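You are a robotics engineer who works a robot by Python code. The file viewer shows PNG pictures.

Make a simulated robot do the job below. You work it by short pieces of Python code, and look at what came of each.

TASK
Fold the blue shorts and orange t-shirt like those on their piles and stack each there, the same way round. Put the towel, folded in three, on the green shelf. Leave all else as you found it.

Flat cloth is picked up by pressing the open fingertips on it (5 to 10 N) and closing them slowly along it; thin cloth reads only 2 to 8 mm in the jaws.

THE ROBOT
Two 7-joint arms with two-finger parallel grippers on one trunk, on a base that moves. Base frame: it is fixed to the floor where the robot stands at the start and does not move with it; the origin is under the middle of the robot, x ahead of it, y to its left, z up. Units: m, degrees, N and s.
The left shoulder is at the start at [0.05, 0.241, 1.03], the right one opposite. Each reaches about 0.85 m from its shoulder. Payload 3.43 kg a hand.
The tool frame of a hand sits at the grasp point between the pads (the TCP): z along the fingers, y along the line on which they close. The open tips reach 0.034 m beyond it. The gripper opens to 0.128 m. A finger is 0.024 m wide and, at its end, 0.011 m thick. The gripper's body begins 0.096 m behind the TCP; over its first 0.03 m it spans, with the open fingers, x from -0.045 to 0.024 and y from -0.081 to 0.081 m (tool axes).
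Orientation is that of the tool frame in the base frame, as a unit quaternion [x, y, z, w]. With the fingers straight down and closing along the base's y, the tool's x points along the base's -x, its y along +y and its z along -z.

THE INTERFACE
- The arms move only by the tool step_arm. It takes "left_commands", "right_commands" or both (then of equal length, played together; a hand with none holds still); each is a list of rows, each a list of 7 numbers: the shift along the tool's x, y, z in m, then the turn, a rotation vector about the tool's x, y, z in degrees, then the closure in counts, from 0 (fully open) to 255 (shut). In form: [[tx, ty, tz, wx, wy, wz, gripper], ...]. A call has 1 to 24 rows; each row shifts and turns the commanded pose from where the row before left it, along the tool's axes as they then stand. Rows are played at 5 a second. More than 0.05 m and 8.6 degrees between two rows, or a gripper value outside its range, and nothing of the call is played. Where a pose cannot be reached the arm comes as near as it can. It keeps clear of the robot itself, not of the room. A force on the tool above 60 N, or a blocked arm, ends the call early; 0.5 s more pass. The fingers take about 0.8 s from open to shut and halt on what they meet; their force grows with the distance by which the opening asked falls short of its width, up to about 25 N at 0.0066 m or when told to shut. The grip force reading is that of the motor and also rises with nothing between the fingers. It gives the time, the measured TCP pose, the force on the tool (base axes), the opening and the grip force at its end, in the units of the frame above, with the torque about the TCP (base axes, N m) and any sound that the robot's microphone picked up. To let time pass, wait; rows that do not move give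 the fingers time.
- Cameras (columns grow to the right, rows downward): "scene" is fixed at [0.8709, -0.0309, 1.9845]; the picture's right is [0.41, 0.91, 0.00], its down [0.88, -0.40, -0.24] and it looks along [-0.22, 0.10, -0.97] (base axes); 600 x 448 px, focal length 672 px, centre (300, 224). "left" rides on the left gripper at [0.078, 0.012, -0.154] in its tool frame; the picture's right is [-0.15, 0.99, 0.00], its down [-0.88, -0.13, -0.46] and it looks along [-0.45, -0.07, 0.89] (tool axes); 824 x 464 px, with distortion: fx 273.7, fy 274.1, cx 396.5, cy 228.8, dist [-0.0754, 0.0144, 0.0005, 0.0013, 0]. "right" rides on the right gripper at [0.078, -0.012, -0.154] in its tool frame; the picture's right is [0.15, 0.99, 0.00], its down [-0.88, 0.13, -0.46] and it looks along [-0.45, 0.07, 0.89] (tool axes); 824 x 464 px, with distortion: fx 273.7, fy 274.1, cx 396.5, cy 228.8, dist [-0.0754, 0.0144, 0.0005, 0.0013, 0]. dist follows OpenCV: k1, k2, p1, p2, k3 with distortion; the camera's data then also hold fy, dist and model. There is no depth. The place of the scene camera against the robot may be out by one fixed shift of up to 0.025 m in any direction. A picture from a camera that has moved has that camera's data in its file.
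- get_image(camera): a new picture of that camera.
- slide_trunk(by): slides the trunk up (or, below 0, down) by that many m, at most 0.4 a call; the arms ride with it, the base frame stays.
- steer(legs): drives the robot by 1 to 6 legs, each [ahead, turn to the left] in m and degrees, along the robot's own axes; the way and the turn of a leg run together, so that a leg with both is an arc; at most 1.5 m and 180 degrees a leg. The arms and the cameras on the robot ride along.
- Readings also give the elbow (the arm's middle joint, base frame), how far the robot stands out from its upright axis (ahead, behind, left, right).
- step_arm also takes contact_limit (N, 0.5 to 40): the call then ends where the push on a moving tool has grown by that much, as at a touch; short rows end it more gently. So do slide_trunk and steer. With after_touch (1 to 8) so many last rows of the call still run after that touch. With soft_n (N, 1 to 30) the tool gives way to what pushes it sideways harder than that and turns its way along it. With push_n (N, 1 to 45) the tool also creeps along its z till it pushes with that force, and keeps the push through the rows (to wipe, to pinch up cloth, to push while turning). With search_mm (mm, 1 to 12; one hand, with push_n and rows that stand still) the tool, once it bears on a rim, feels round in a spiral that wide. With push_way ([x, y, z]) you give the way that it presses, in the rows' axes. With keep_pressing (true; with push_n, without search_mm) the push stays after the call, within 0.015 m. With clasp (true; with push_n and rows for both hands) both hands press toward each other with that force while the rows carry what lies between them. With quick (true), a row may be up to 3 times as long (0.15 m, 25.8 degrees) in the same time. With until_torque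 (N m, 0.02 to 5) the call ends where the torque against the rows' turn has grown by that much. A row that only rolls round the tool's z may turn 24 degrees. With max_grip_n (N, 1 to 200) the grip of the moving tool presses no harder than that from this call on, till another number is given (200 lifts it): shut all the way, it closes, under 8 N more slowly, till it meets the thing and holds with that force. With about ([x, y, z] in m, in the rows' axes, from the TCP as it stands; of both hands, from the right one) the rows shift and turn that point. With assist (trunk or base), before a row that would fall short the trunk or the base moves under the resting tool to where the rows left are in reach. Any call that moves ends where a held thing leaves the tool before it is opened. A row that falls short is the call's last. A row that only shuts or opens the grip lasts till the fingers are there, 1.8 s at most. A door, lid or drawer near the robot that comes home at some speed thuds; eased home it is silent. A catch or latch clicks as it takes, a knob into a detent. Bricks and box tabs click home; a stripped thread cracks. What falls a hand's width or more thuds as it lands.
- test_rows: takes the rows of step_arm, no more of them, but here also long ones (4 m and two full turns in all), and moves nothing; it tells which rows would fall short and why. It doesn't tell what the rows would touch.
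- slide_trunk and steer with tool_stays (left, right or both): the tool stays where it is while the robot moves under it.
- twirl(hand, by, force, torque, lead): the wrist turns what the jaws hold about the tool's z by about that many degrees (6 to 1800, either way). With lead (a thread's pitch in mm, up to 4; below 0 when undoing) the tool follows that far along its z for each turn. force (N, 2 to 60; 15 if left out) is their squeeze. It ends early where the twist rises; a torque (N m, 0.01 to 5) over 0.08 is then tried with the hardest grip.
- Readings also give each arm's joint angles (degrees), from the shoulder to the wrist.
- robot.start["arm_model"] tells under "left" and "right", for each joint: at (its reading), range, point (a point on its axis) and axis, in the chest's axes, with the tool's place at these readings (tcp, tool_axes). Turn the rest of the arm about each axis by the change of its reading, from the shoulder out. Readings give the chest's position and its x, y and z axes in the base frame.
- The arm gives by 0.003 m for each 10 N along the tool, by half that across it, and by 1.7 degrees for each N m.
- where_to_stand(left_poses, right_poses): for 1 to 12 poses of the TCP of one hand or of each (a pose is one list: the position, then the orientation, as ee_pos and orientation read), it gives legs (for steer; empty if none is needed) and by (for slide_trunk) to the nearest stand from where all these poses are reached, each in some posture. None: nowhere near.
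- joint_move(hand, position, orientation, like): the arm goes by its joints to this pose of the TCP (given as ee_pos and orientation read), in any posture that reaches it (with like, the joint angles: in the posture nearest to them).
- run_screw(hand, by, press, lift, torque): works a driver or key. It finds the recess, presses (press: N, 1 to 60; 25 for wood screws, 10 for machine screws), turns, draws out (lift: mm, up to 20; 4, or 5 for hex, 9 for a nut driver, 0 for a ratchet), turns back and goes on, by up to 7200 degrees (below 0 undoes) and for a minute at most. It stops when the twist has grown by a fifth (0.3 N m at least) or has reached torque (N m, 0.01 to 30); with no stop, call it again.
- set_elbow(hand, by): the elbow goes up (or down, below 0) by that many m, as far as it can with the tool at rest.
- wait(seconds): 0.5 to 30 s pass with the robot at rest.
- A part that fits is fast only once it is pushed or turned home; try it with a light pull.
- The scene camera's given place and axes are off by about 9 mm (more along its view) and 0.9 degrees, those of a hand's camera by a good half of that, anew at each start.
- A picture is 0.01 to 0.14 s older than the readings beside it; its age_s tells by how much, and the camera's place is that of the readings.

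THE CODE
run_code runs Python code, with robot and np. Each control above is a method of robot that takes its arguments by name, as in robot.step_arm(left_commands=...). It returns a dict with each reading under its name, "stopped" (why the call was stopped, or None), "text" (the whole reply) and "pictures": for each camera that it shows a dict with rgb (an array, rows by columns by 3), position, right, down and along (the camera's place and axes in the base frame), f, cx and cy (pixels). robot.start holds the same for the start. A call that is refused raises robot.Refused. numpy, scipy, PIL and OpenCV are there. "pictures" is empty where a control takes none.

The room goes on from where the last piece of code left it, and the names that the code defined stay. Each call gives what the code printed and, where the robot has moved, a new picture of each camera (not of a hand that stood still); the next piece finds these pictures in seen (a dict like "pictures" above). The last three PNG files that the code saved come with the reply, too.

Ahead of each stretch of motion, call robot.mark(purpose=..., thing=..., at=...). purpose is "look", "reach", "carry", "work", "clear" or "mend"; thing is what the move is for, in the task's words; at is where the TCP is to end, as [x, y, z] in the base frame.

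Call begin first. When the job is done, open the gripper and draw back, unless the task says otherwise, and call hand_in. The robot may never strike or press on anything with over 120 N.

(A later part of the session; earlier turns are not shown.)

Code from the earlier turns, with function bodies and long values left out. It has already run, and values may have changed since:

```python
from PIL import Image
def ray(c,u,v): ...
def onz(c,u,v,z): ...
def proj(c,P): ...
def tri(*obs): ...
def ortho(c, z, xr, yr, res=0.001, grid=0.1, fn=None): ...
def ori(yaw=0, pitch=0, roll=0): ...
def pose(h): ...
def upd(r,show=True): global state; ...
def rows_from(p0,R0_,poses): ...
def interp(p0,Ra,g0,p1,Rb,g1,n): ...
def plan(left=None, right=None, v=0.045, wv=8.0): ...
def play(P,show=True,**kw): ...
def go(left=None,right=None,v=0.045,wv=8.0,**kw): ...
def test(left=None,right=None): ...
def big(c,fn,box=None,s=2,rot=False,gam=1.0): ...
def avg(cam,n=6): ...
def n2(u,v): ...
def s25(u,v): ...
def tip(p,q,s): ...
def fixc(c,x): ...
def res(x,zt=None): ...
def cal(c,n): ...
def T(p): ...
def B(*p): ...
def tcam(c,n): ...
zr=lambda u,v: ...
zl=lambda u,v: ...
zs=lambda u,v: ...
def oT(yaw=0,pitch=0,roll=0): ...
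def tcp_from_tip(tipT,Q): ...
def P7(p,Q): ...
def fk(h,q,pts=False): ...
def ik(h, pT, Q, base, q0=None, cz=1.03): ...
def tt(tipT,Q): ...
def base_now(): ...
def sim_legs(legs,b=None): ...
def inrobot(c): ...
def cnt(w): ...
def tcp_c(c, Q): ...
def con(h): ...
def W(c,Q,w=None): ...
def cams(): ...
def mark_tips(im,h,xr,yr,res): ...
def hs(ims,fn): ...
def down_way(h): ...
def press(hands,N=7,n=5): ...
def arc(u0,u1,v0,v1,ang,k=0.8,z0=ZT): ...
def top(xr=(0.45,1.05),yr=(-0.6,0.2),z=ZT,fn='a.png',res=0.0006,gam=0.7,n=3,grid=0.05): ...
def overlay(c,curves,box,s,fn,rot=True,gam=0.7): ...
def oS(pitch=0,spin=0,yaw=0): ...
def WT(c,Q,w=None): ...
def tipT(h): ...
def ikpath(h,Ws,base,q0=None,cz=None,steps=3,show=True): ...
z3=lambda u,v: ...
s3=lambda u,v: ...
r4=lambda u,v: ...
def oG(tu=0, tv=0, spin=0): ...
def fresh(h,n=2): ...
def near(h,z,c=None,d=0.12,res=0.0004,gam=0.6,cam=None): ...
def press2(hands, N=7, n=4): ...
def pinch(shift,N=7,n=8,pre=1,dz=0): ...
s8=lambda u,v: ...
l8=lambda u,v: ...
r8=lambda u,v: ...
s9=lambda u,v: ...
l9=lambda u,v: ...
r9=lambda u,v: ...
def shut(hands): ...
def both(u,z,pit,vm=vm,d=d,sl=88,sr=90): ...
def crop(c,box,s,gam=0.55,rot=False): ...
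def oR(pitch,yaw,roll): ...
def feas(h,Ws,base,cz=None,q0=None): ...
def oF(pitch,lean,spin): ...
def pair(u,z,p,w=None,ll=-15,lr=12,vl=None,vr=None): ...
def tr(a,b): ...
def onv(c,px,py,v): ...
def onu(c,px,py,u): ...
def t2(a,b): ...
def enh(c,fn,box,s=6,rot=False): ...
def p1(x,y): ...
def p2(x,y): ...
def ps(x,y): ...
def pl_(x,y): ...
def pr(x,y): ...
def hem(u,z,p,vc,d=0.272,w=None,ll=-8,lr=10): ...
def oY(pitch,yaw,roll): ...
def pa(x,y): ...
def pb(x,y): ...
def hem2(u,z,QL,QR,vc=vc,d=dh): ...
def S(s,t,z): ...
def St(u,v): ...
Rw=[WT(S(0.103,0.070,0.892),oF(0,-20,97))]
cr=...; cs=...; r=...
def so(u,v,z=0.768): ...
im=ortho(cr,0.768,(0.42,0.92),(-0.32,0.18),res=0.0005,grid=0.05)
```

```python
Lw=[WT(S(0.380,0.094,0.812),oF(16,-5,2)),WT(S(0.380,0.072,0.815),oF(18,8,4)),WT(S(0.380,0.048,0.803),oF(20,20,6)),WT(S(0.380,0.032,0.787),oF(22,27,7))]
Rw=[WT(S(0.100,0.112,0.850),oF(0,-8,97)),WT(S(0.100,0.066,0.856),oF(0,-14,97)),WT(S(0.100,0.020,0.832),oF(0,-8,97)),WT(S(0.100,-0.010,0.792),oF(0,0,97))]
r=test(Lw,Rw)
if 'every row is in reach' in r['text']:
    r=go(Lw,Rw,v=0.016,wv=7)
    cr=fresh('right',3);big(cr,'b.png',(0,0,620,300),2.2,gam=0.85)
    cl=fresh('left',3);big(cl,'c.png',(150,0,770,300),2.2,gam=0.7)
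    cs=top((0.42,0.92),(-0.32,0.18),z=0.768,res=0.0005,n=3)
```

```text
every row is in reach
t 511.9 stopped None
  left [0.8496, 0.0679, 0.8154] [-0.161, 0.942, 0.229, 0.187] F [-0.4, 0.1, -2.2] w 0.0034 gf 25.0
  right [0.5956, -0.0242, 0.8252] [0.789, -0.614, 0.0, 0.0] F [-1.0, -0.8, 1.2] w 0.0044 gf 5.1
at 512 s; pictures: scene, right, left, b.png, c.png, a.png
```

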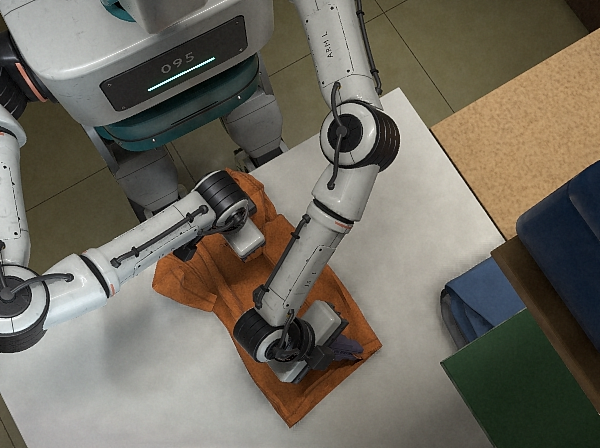

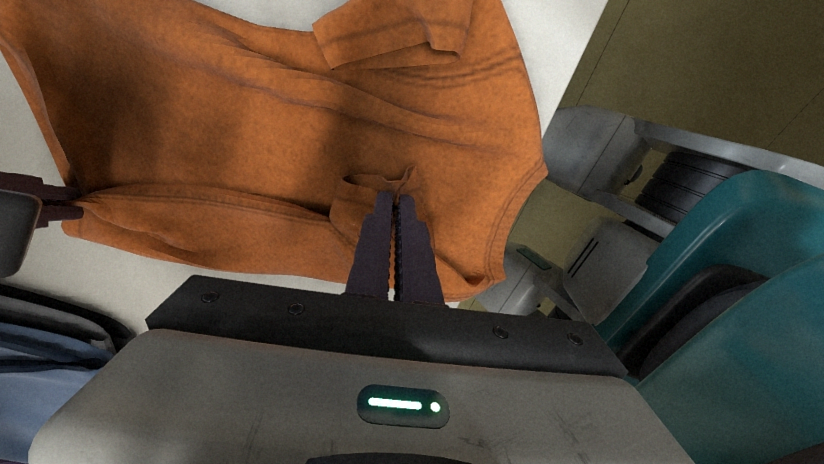

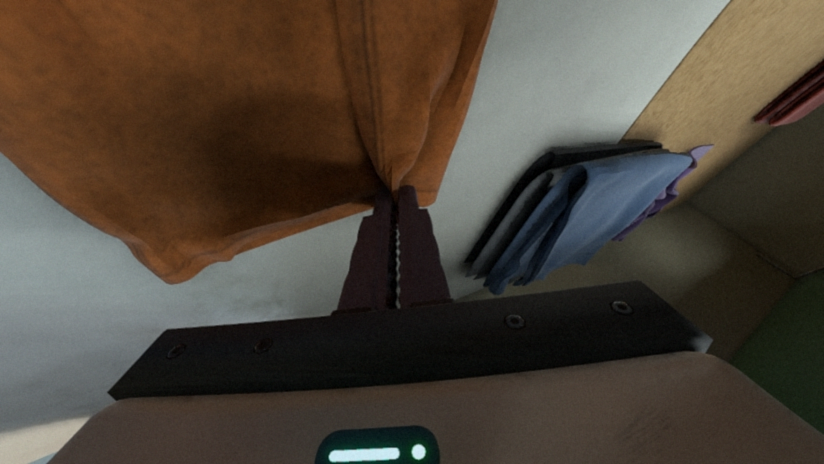

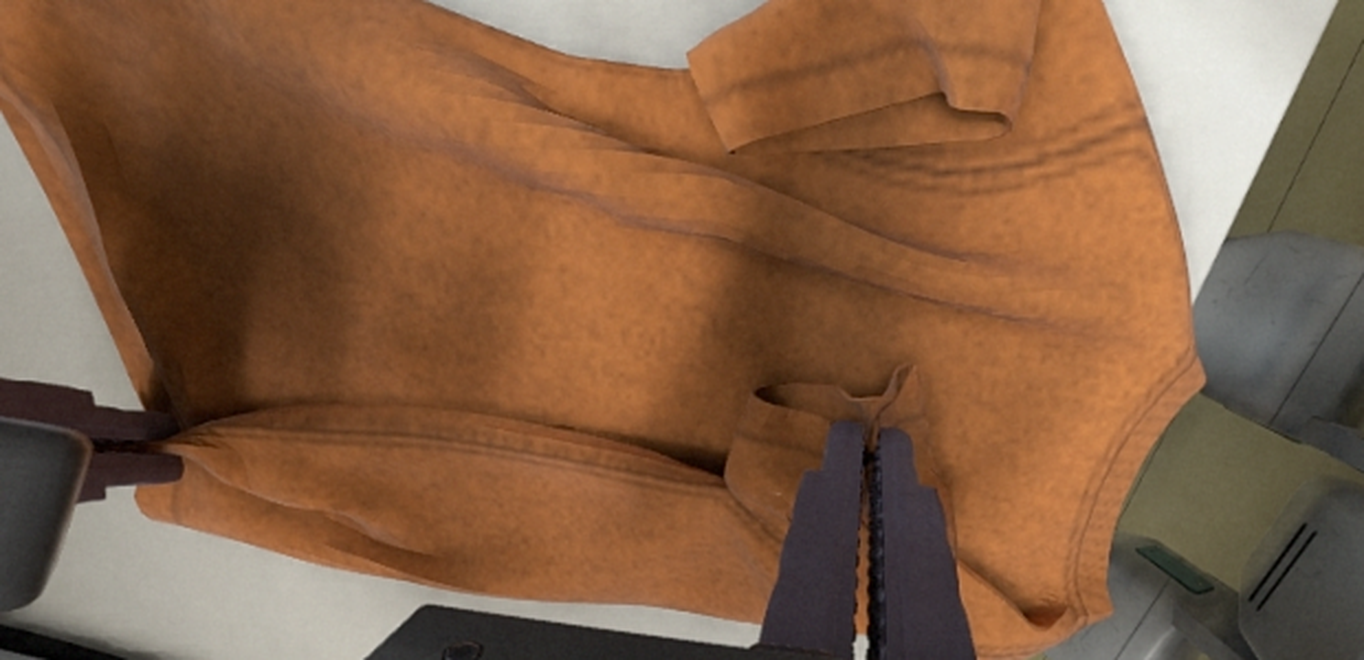

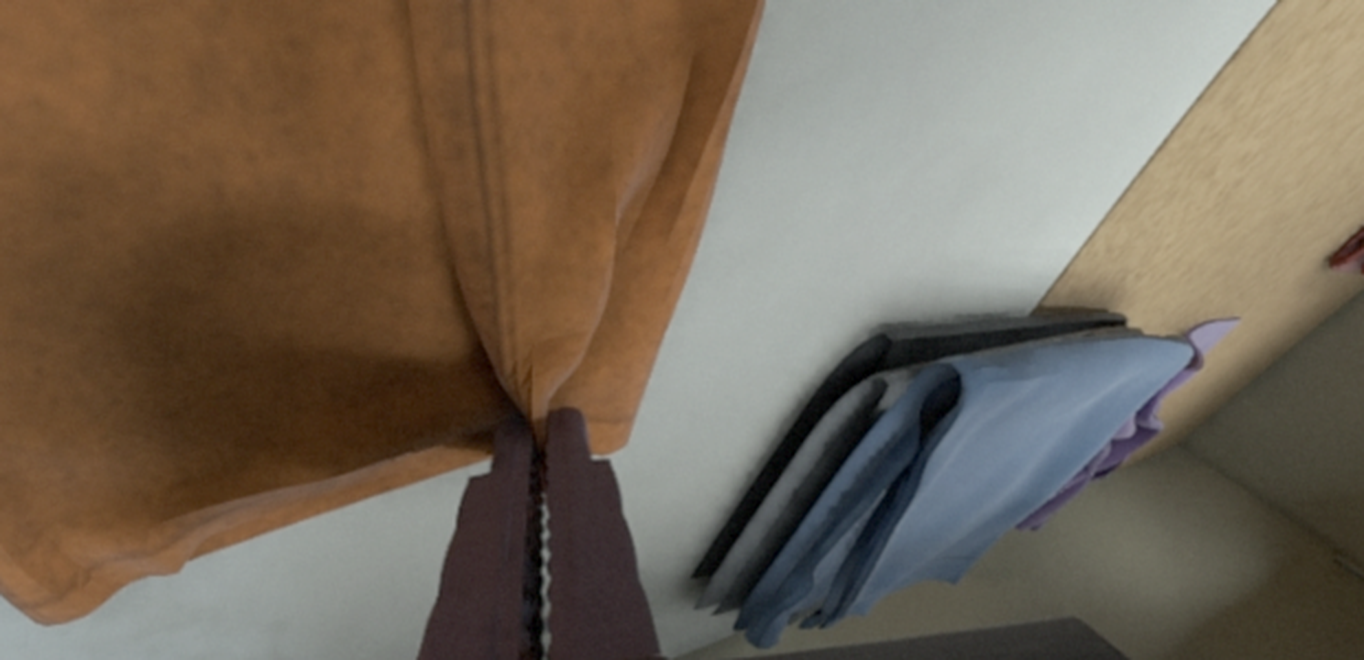

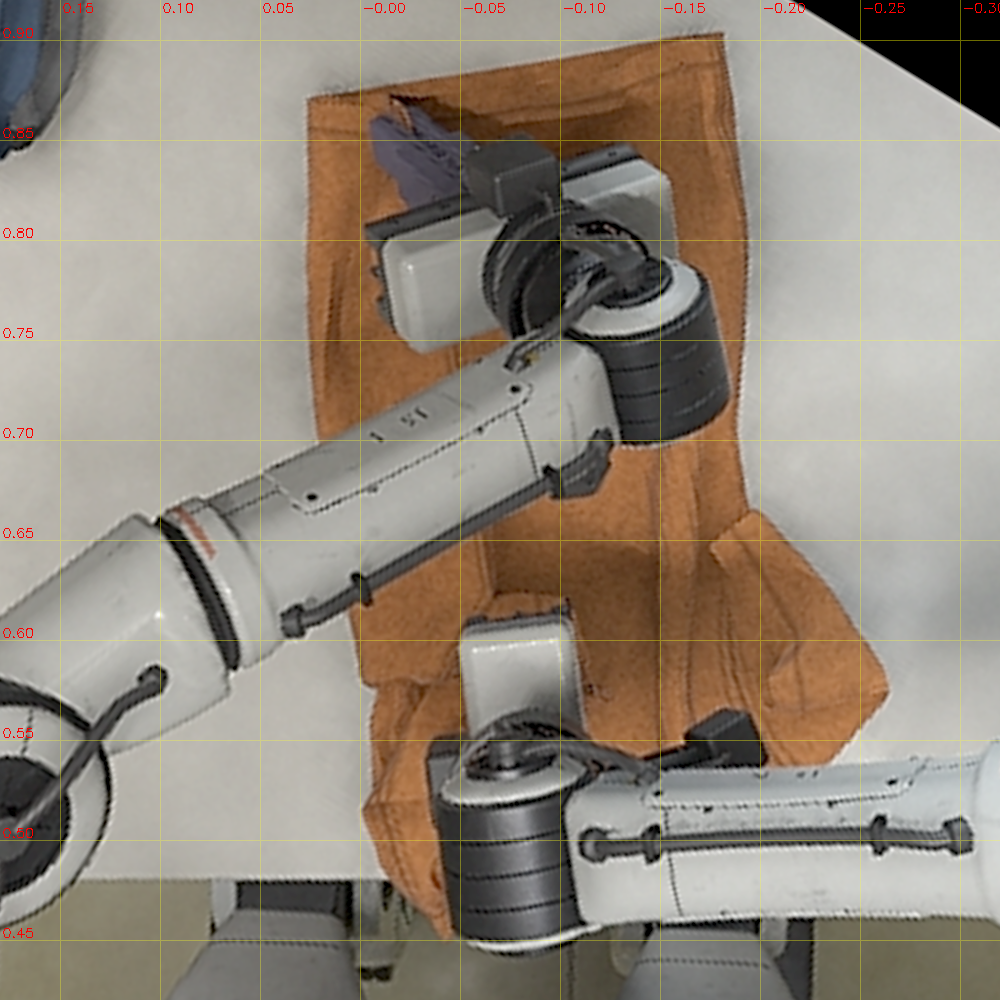

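```python
Lw=[WT(S(0.381,0.029,0.781),oF(22,27,7)),WT(S(0.381,0.028,0.781),oF(22,27,7),0.025),WT(S(0.381,0.026,0.781),oF(22,26,7),0.025),WT(S(0.383,0.004,0.790),oF(22,19,7),0.025),WT(S(0.37,0.02,0.86),oF(18,0,0),0.03),WT([0.72,0.10,0.90],oF(5,-15,-50),0.04)]
Rw=[WT(S(0.094,-0.020,0.774),oF(0,4,110)),WT(S(0.092,-0.021,0.771),oF(0,4,112),0.03),WT(S(0.086,-0.026,0.771),oF(0,4,112),0.056),WT(S(0.080,-0.040,0.782),oF(0,4,112),0.056),WT(S(0.09,-0.08,0.85),oF(0,10,105),0.056),WT([0.70,-0.31,0.89],oF(4,25,90),0.05)]
r=test(Lw,Rw)
if 'every row is in reach' in r['text']:
    robot.mark(purpose='clear',thing='orange t-shirt',at=list(map(float,B(0.70,-0.31,0.92))))
    r=go(Lw,Rw,v=[0.01,0.0015,0.003,0.01,0.03,0.045],wv=8)
    cs=top((0.42,0.92),(-0.32,0.18),z=0.768,res=0.0005,n=5)
    enh(cs,'b.png',(130,140,400,440),s=3.6)
```

```text
every row is in reach
t 516.9 stopped None
  left [0.698, 0.1951, 0.9328] [0.37, 0.919, -0.096, 0.099] F [-0.5, 0.5, -0.7] w 0.0405 gf 0.1
  right [0.7329, -0.237, 0.9205] [0.735, -0.641, -0.142, -0.171] F [-0.7, -1.4, 0.1] w 0.0517 gf 0.0
at 517 s; pictures: scene, right, left, a.png, b.png
```

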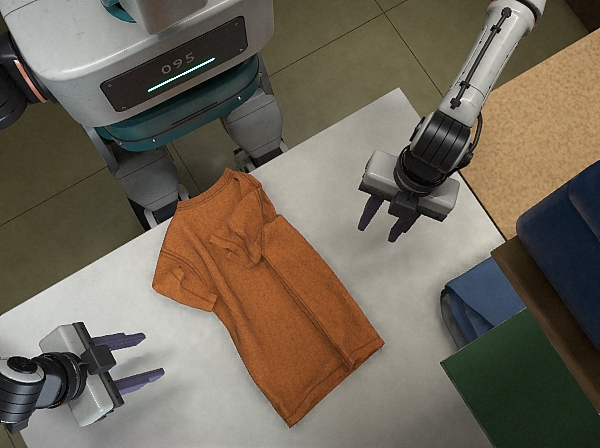

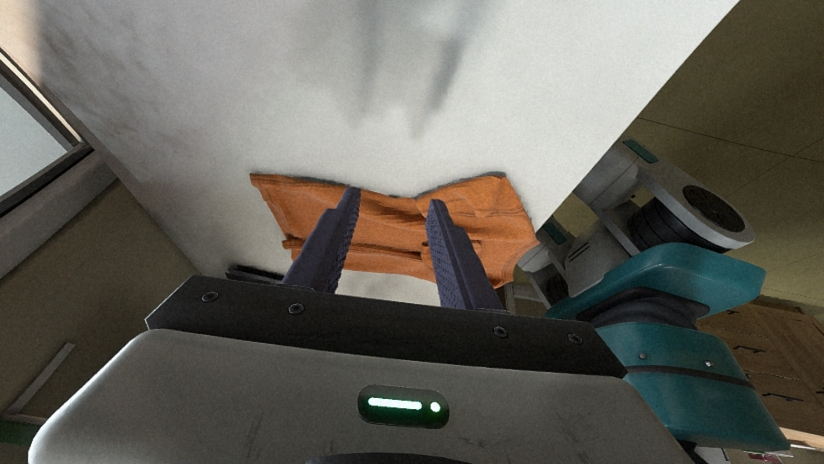

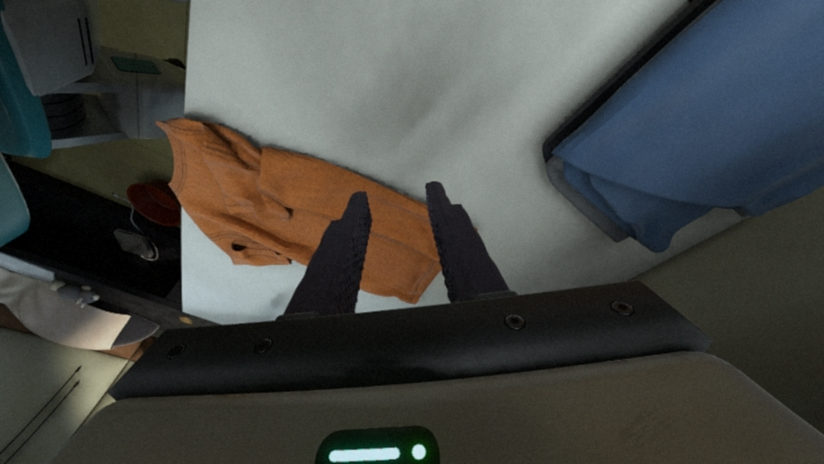

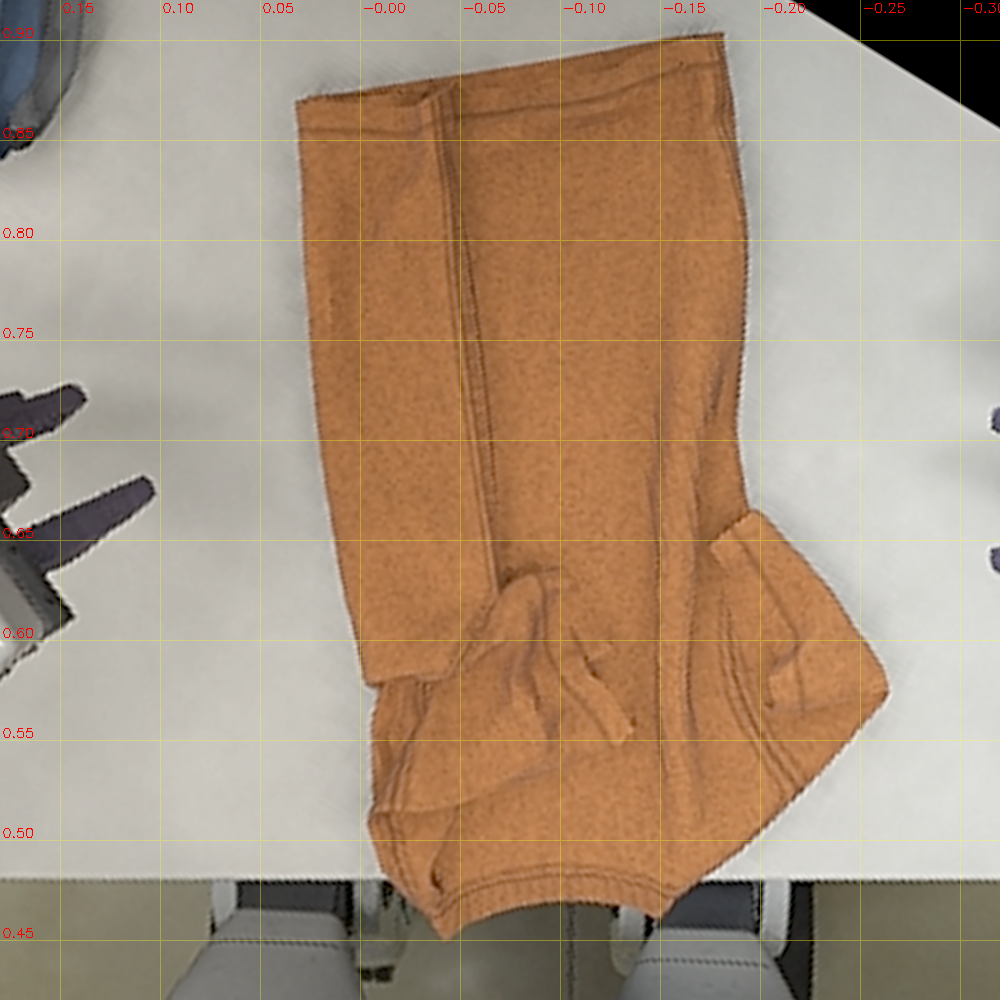

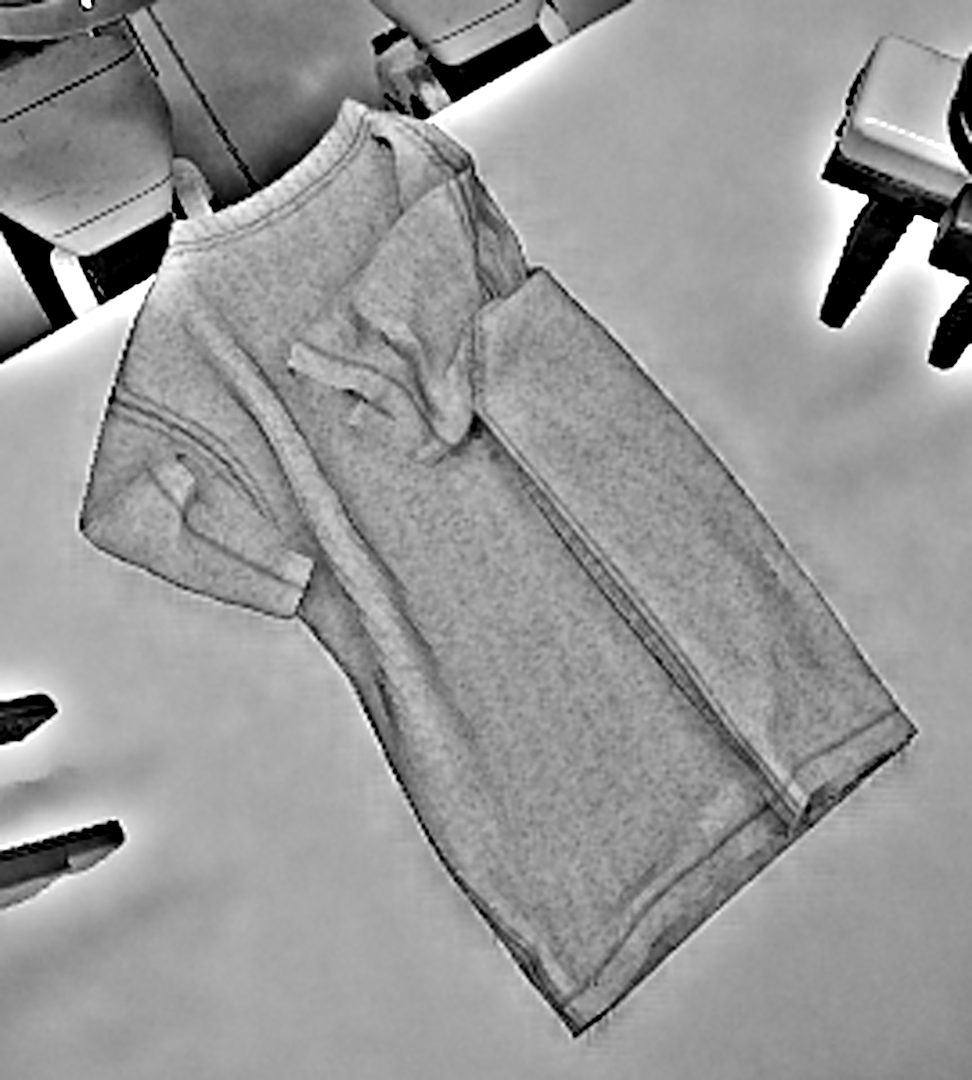

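```python
robot.mark(purpose='reach',thing='orange t-shirt',at=list(map(float,B(0.606,-0.209,0.803))))
Lw=[WT([0.66,-0.04,0.88],oF(2,-12,-62),0.04),WT([0.606,-0.200,0.825],oF(0,-8,-70),0.04)]
Rw=[WT([0.81,-0.24,0.87],oF(8,15,45),0.045),WT([0.882,-0.178,0.825],oF(10,0,7),0.04)]
r=test(Lw,Rw)
if 'every row is in reach' in r['text']:
    r=go(Lw,Rw,v=0.04,wv=8)
    cr=fresh('right',3);big(cr,'b.png',(230,40,570,280),4,gam=0.85)
    cl=fresh('left',4);big(cl,'c.png',(230,40,570,280),4,gam=0.7)
```

```text
every row is in reach
t 519.9 stopped None
  left [0.6263, -0.1192, 0.8579] [0.518, 0.853, -0.052, 0.044] F [-0.2, 0.9, -0.6] w 0.0405 gf 0.1
  right [0.8913, -0.0692, 0.8572] [-0.119, 0.989, -0.003, 0.087] F [0.4, -1.0, 1.3] w 0.0398 gf 0.0
at 520 s; pictures: scene, right, left, b.png, c.png
```

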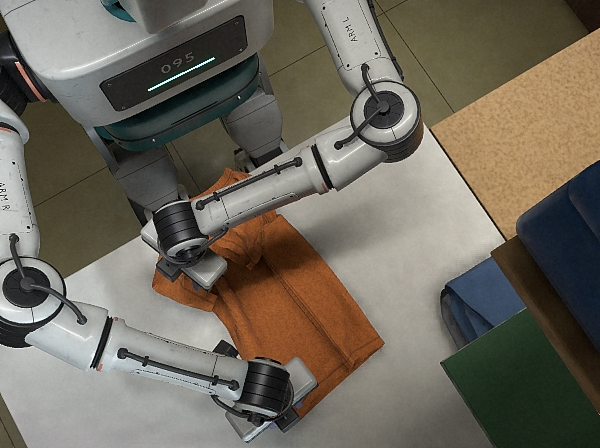

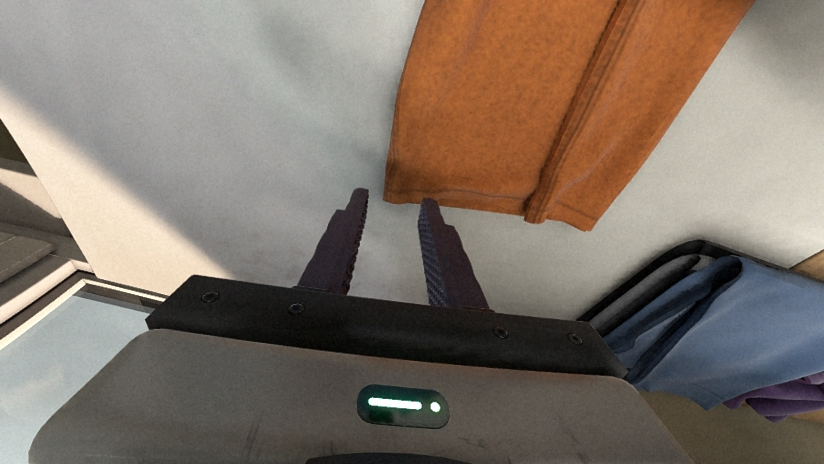

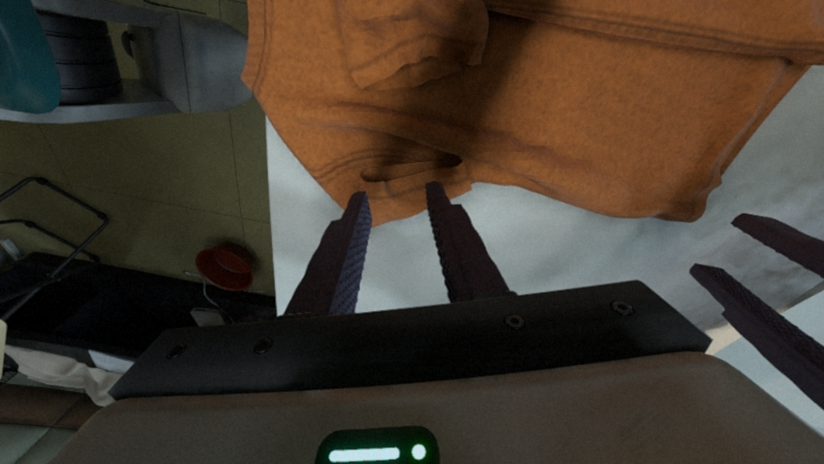

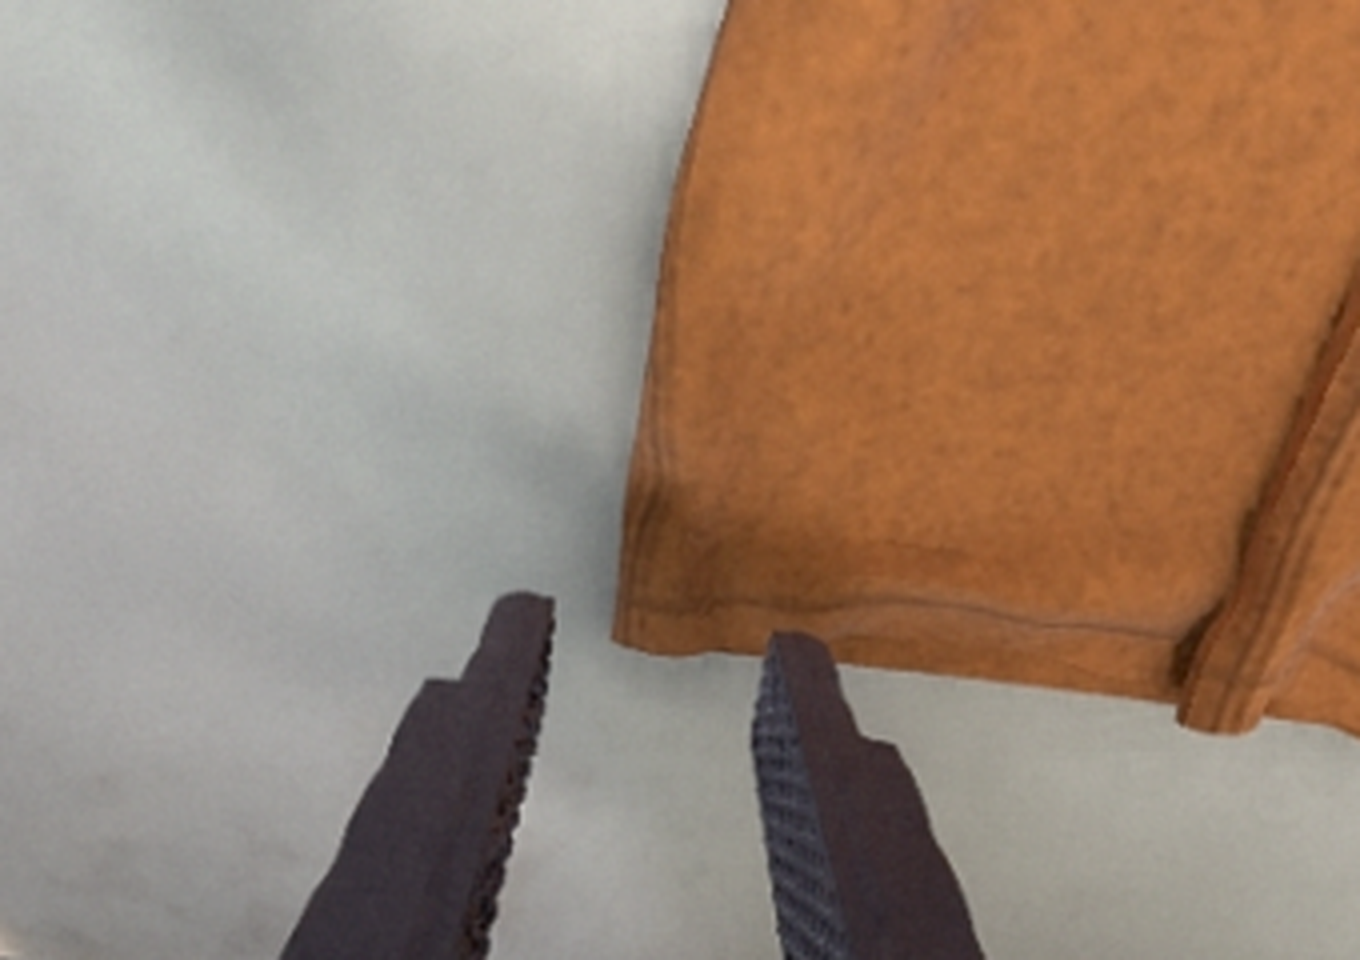

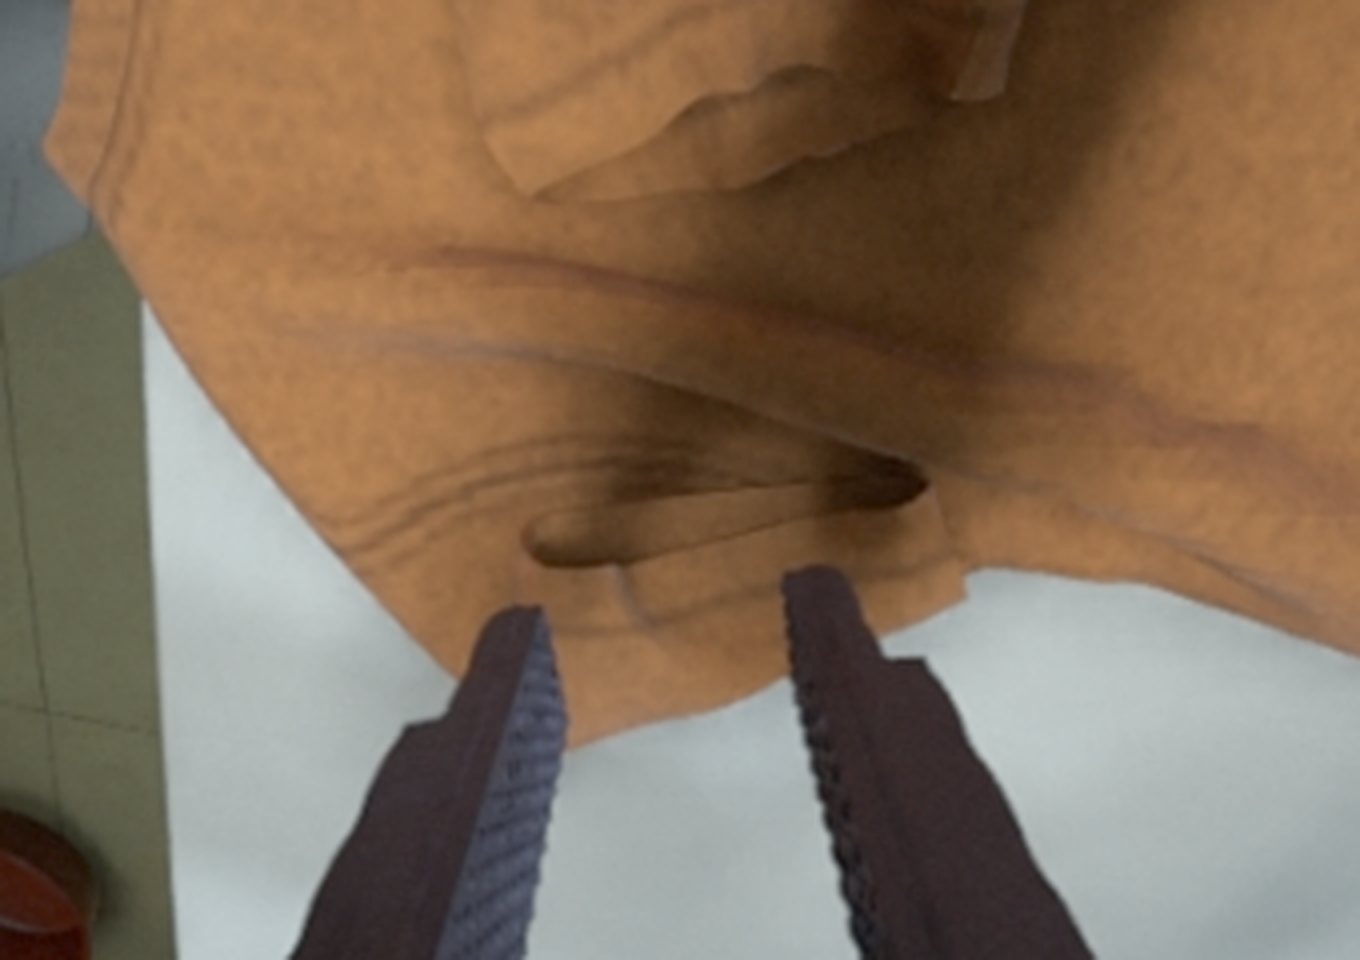

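```python
for nm,(x,y) in dict(near=(361.25,175),peak=(384.5,181.75),far=(462.5,161.75),fold=(395,222)).items():
    print(nm,[onz(cl,x,y,z).round(3) for z in (0.768,0.778,0.785)])
for nm,(x,y) in dict(corner=(383.25,199.5),edge=(388,155),hem=(430,204)).items():
    print(nm,[onz(cr,x,y,z).round(3) for z in (0.764,0.772,0.78)])
print(tri((cr,383.25,199.5),so(0.903,-0.181)))
print(tri((cl,361.25,175),so(0.567,-0.205)))
print(tri((cr,383.25,199.5),(cl,702,219)))
big(cl,'c.png',(600,100,824,260),5,gam=0.7)
```

```text
near [array([ 0.571, -0.208,  0.768]), array([ 0.572, -0.203,  0.778]), array([ 0.573, -0.2  ,  0.785])]
peak [array([ 0.593, -0.21 ,  0.768]), array([ 0.593, -0.205,  0.778]), array([ 0.593, -0.202,  0.785])]
far [array([ 0.656, -0.176,  0.768]), array([ 0.653, -0.173,  0.778]), array([ 0.651, -0.171,  0.785])]
fold [array([ 0.612, -0.251,  0.768]), array([ 0.61 , -0.244,  0.778]), array([ 0.61 , -0.24 ,  0.785])]
corner [array([ 0.911, -0.181,  0.764]), array([ 0.906, -0.181,  0.772]), array([ 0.901, -0.182,  0.78 ])]
edge [array([ 0.864, -0.188,  0.764]), array([ 0.861, -0.188,  0.772]), array([ 0.858, -0.188,  0.78 ])]
hem [array([ 0.902, -0.134,  0.764]), array([ 0.897, -0.136,  0.772]), array([ 0.893, -0.138,  0.78 ])]
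(array([ 0.9027, -0.1811,  0.7772]), [0.0004, 0.0004])
(array([ 0.5709, -0.2039,  0.7781]), [0.0014, 0.0014])
(array([ 0.9077, -0.1773,  0.7732]), [0.0045, 0.0045])
at 520 s; pictures: c.png
```

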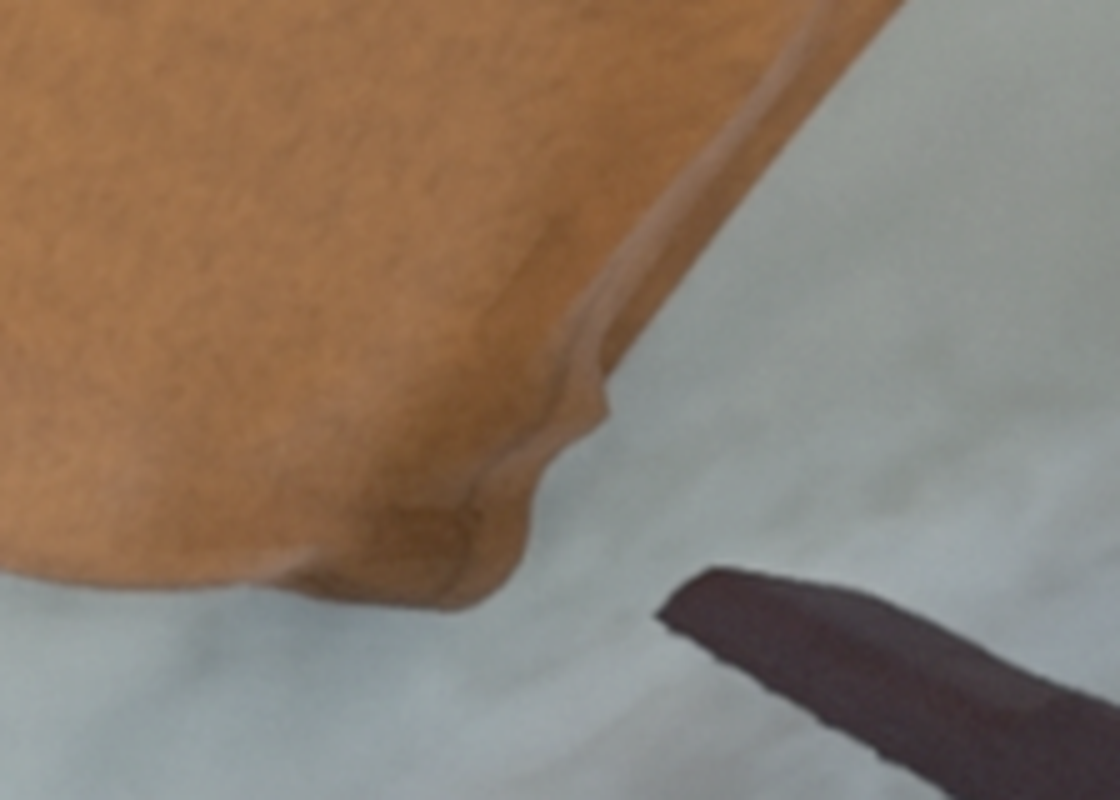

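```python
QL=oF(0,-3,-70);QR=oF(8,3,7)
def rp(v,w,z=0.7632): return W([0.884-0.12*(v+0.183),v,z],QR,w)
Lw=[WT([0.607,-0.213,0.79],QL,0.04),WT([0.607,-0.214,0.7685],QL,0.04),WT([0.607,-0.214,0.7685],QL,0.04)]+[WT([0.607,-0.214+0.0003*i,0.7685],QL,0.04*(1-i/6)) for i in range(1,7)]+[WT([0.607,-0.211,0.769],QL,0),WT([0.607,-0.210,0.770],QL,0),WT([0.607,-0.209,0.771],QL,0)]
Rw=[rp(-0.184,0.04,0.785),rp(-0.184,0.04,0.764),rp(-0.184,0.04,0.7637)]+[rp(-0.184+0.018*i/6,0.04*(1-i/6),0.7637) for i in range(1,7)]+[rp(-0.165,0,0.764),rp(-0.164,0,0.765),rp(-0.163,0,0.766)]
r=test(Lw,Rw)
if 'every row is in reach' in r['text']:
    r=go(Lw,Rw,v=[0.02,0.008]+[0.01]*10,wv=8)
    print(tipT('left'),con('right'))
    cr=fresh('right',3);big(cr,'b.png',(230,40,570,280),4,gam=0.85)
    cl=fresh('left',4);big(cl,'c.png',(230,40,570,280),4,gam=0.7)
```

```text
every row is in reach
t 523.2 stopped None
  left [0.6281, -0.1317, 0.8048] [0.523, 0.852, -0.022, 0.015] F [0.7, 1.4, -0.3] w 0.0027 gf 5.0
  right [0.8986, -0.0538, 0.8009] [-0.126, 0.989, 0.026, 0.07] F [-1.1, -0.6, -0.2] w 0.0027 gf 24.3
[ 0.6071 -0.2095  0.7708] [ 0.8814 -0.1628  0.766 ]
at 523 s; pictures: scene, right, left, b.png, c.png
```

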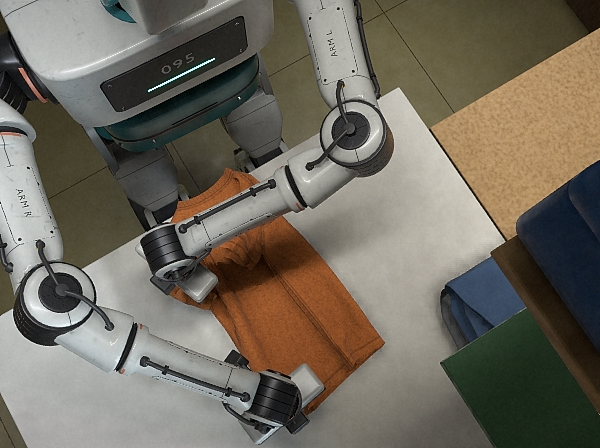

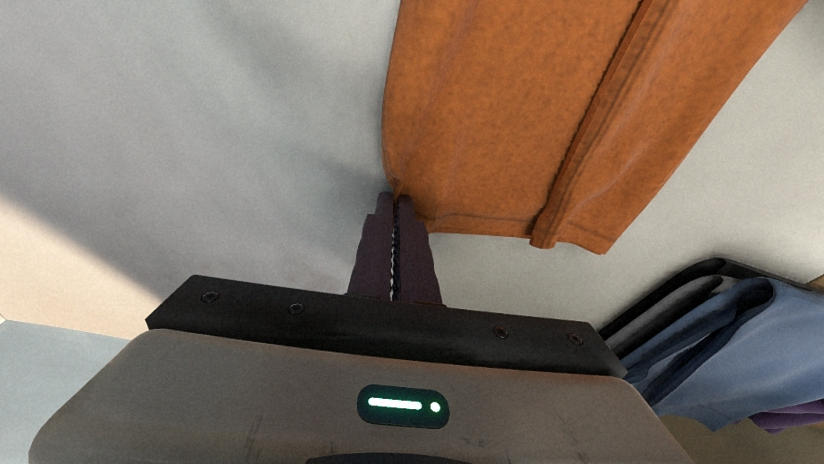

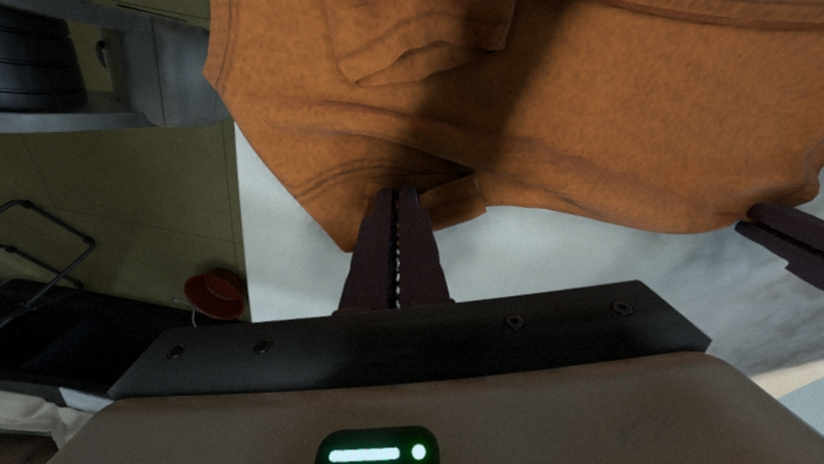

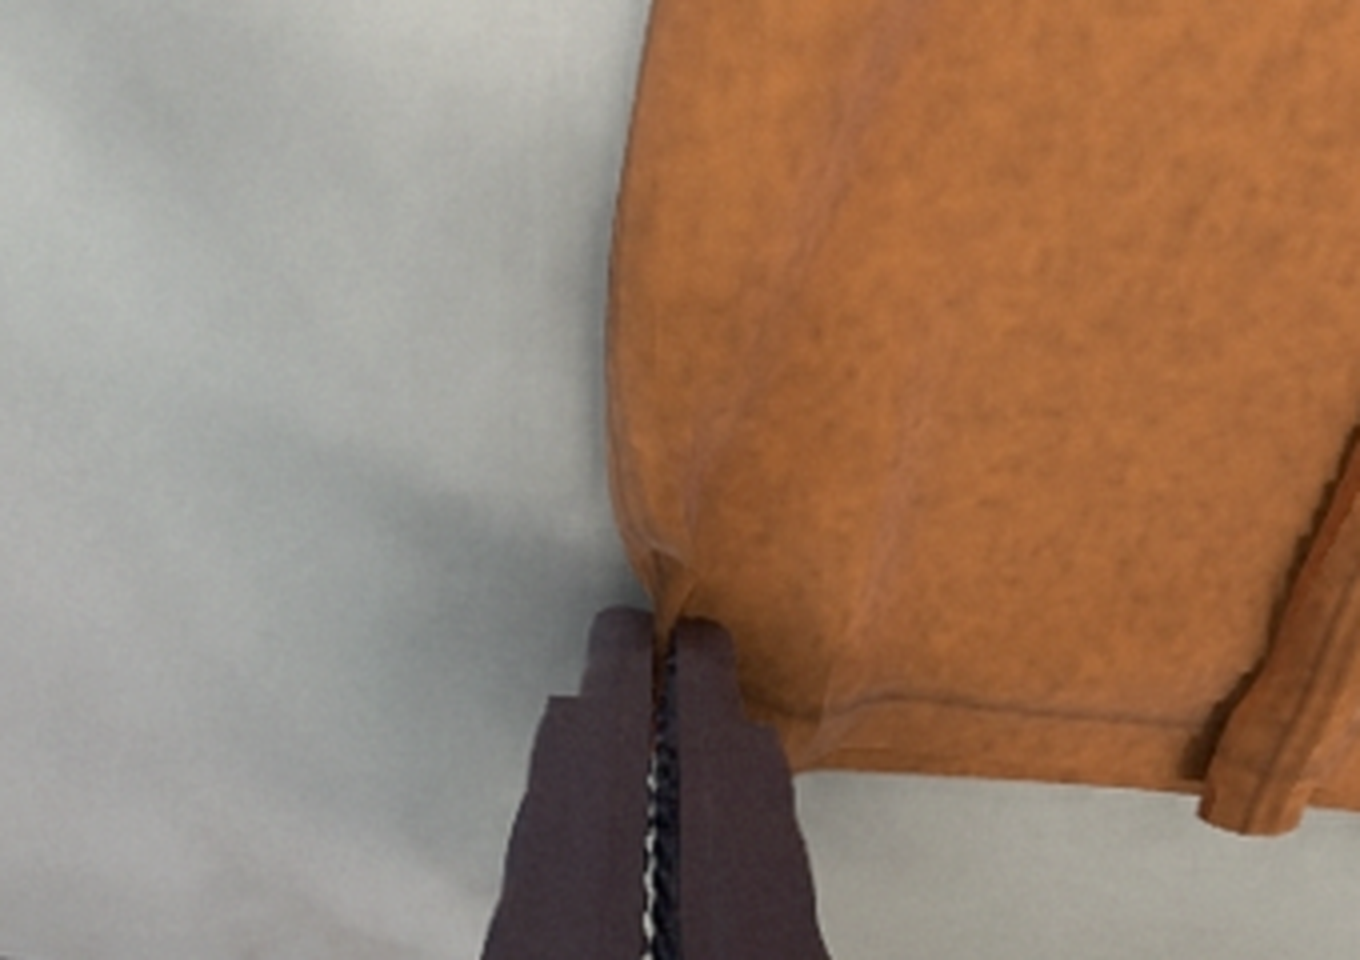

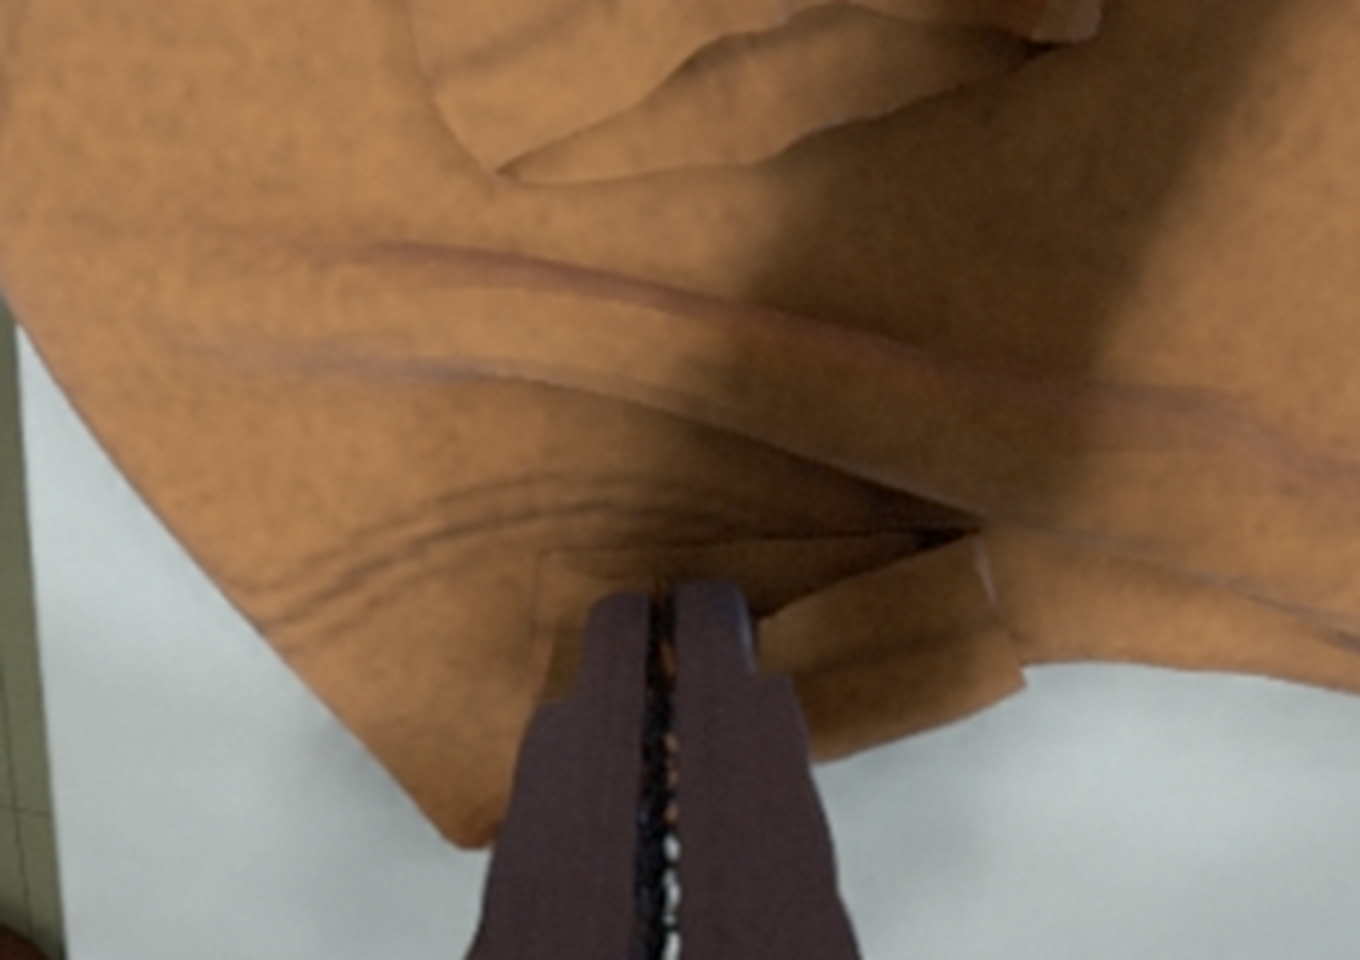

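```python
SO=np.array([0.488,-0.094]);SA=np.radians(7)
robot.mark(purpose='work',thing='orange t-shirt',at=list(map(float,B(*S(0.086,0.012,0.82)))))
Lw=[WT(S(0.100,-0.135,0.80),oF(0,0,-72)),WT(S(0.093,-0.130,0.848),oF(0,5,-78)),WT(S(0.090,-0.108,0.885),oF(0,12,-83))]
Rw=[WT(S(0.385,-0.119,0.779),oF(8,3,7)),WT(S(0.386,-0.116,0.795),oF(9,0,7)),WT(S(0.386,-0.104,0.808),oF(10,-4,7))]
r=test(Lw,Rw)
if 'every row is in reach' in r['text']:
    r=go(Lw,Rw,v=0.016,wv=7)
    cr=fresh('right',3);big(cr,'b.png',(150,0,770,300),2.2,gam=0.85)
    cl=fresh('left',3);big(cl,'c.png',(150,0,824,300),2.0,gam=0.7)
    cs=top((0.42,0.92),(-0.32,0.18),z=0.768,res=0.0005,n=3)
```

```text
left hand would fall short: row 3 (row 3: the arm would meet the robot's body; short by 0.03 m and 6.0 degrees; no clear posture reaches the last pose from here; it does with the tool turned by [-8.0, -13.0, -2.0] degrees about the base axes; with assist the robot looks for a place from which the rows are in reach)
at 523 s; pictures: scene
```

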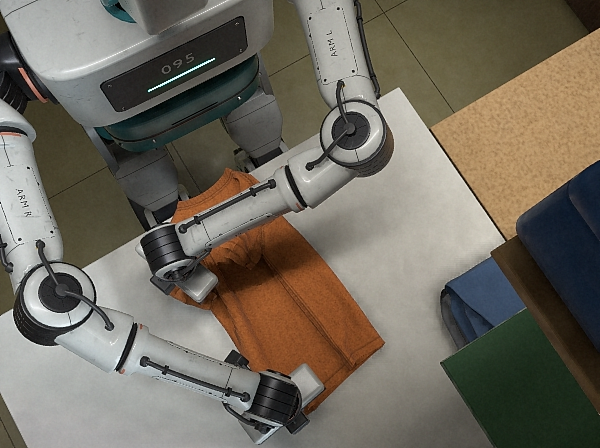

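```python
Lw=[WT(S(0.100,-0.135,0.80),oF(0,-2,-72)),WT(S(0.093,-0.130,0.848),oF(0,-1,-78)),WT(S(0.090,-0.108,0.885),oF(0,2,-83))]
r=test(Lw,Rw)
if 'every row is in reach' in r['text']:
    r=go(Lw,Rw,v=0.016,wv=7)
    cr=fresh('right',3);big(cr,'b.png',(150,0,770,300),2.2,gam=0.85)
    cl=fresh('left',3);big(cl,'c.png',(150,0,824,300),2.0,gam=0.7)
    cs=top((0.42,0.92),(-0.32,0.18),z=0.768,res=0.0005,n=3)
```

```text
every row is in reach
t 525.6 stopped None
  left [0.6096, -0.1174, 0.9191] [0.616, 0.787, 0.013, -0.015] F [-0.5, 0.5, -0.3] w 0.0027 gf 5.3
  right [0.8893, -0.0399, 0.8415] [-0.118, 0.988, -0.034, 0.088] F [0.0, -2.6, -0.7] w 0.0027 gf 24.9
at 526 s; pictures: scene, right, left, b.png, c.png, a.png
```

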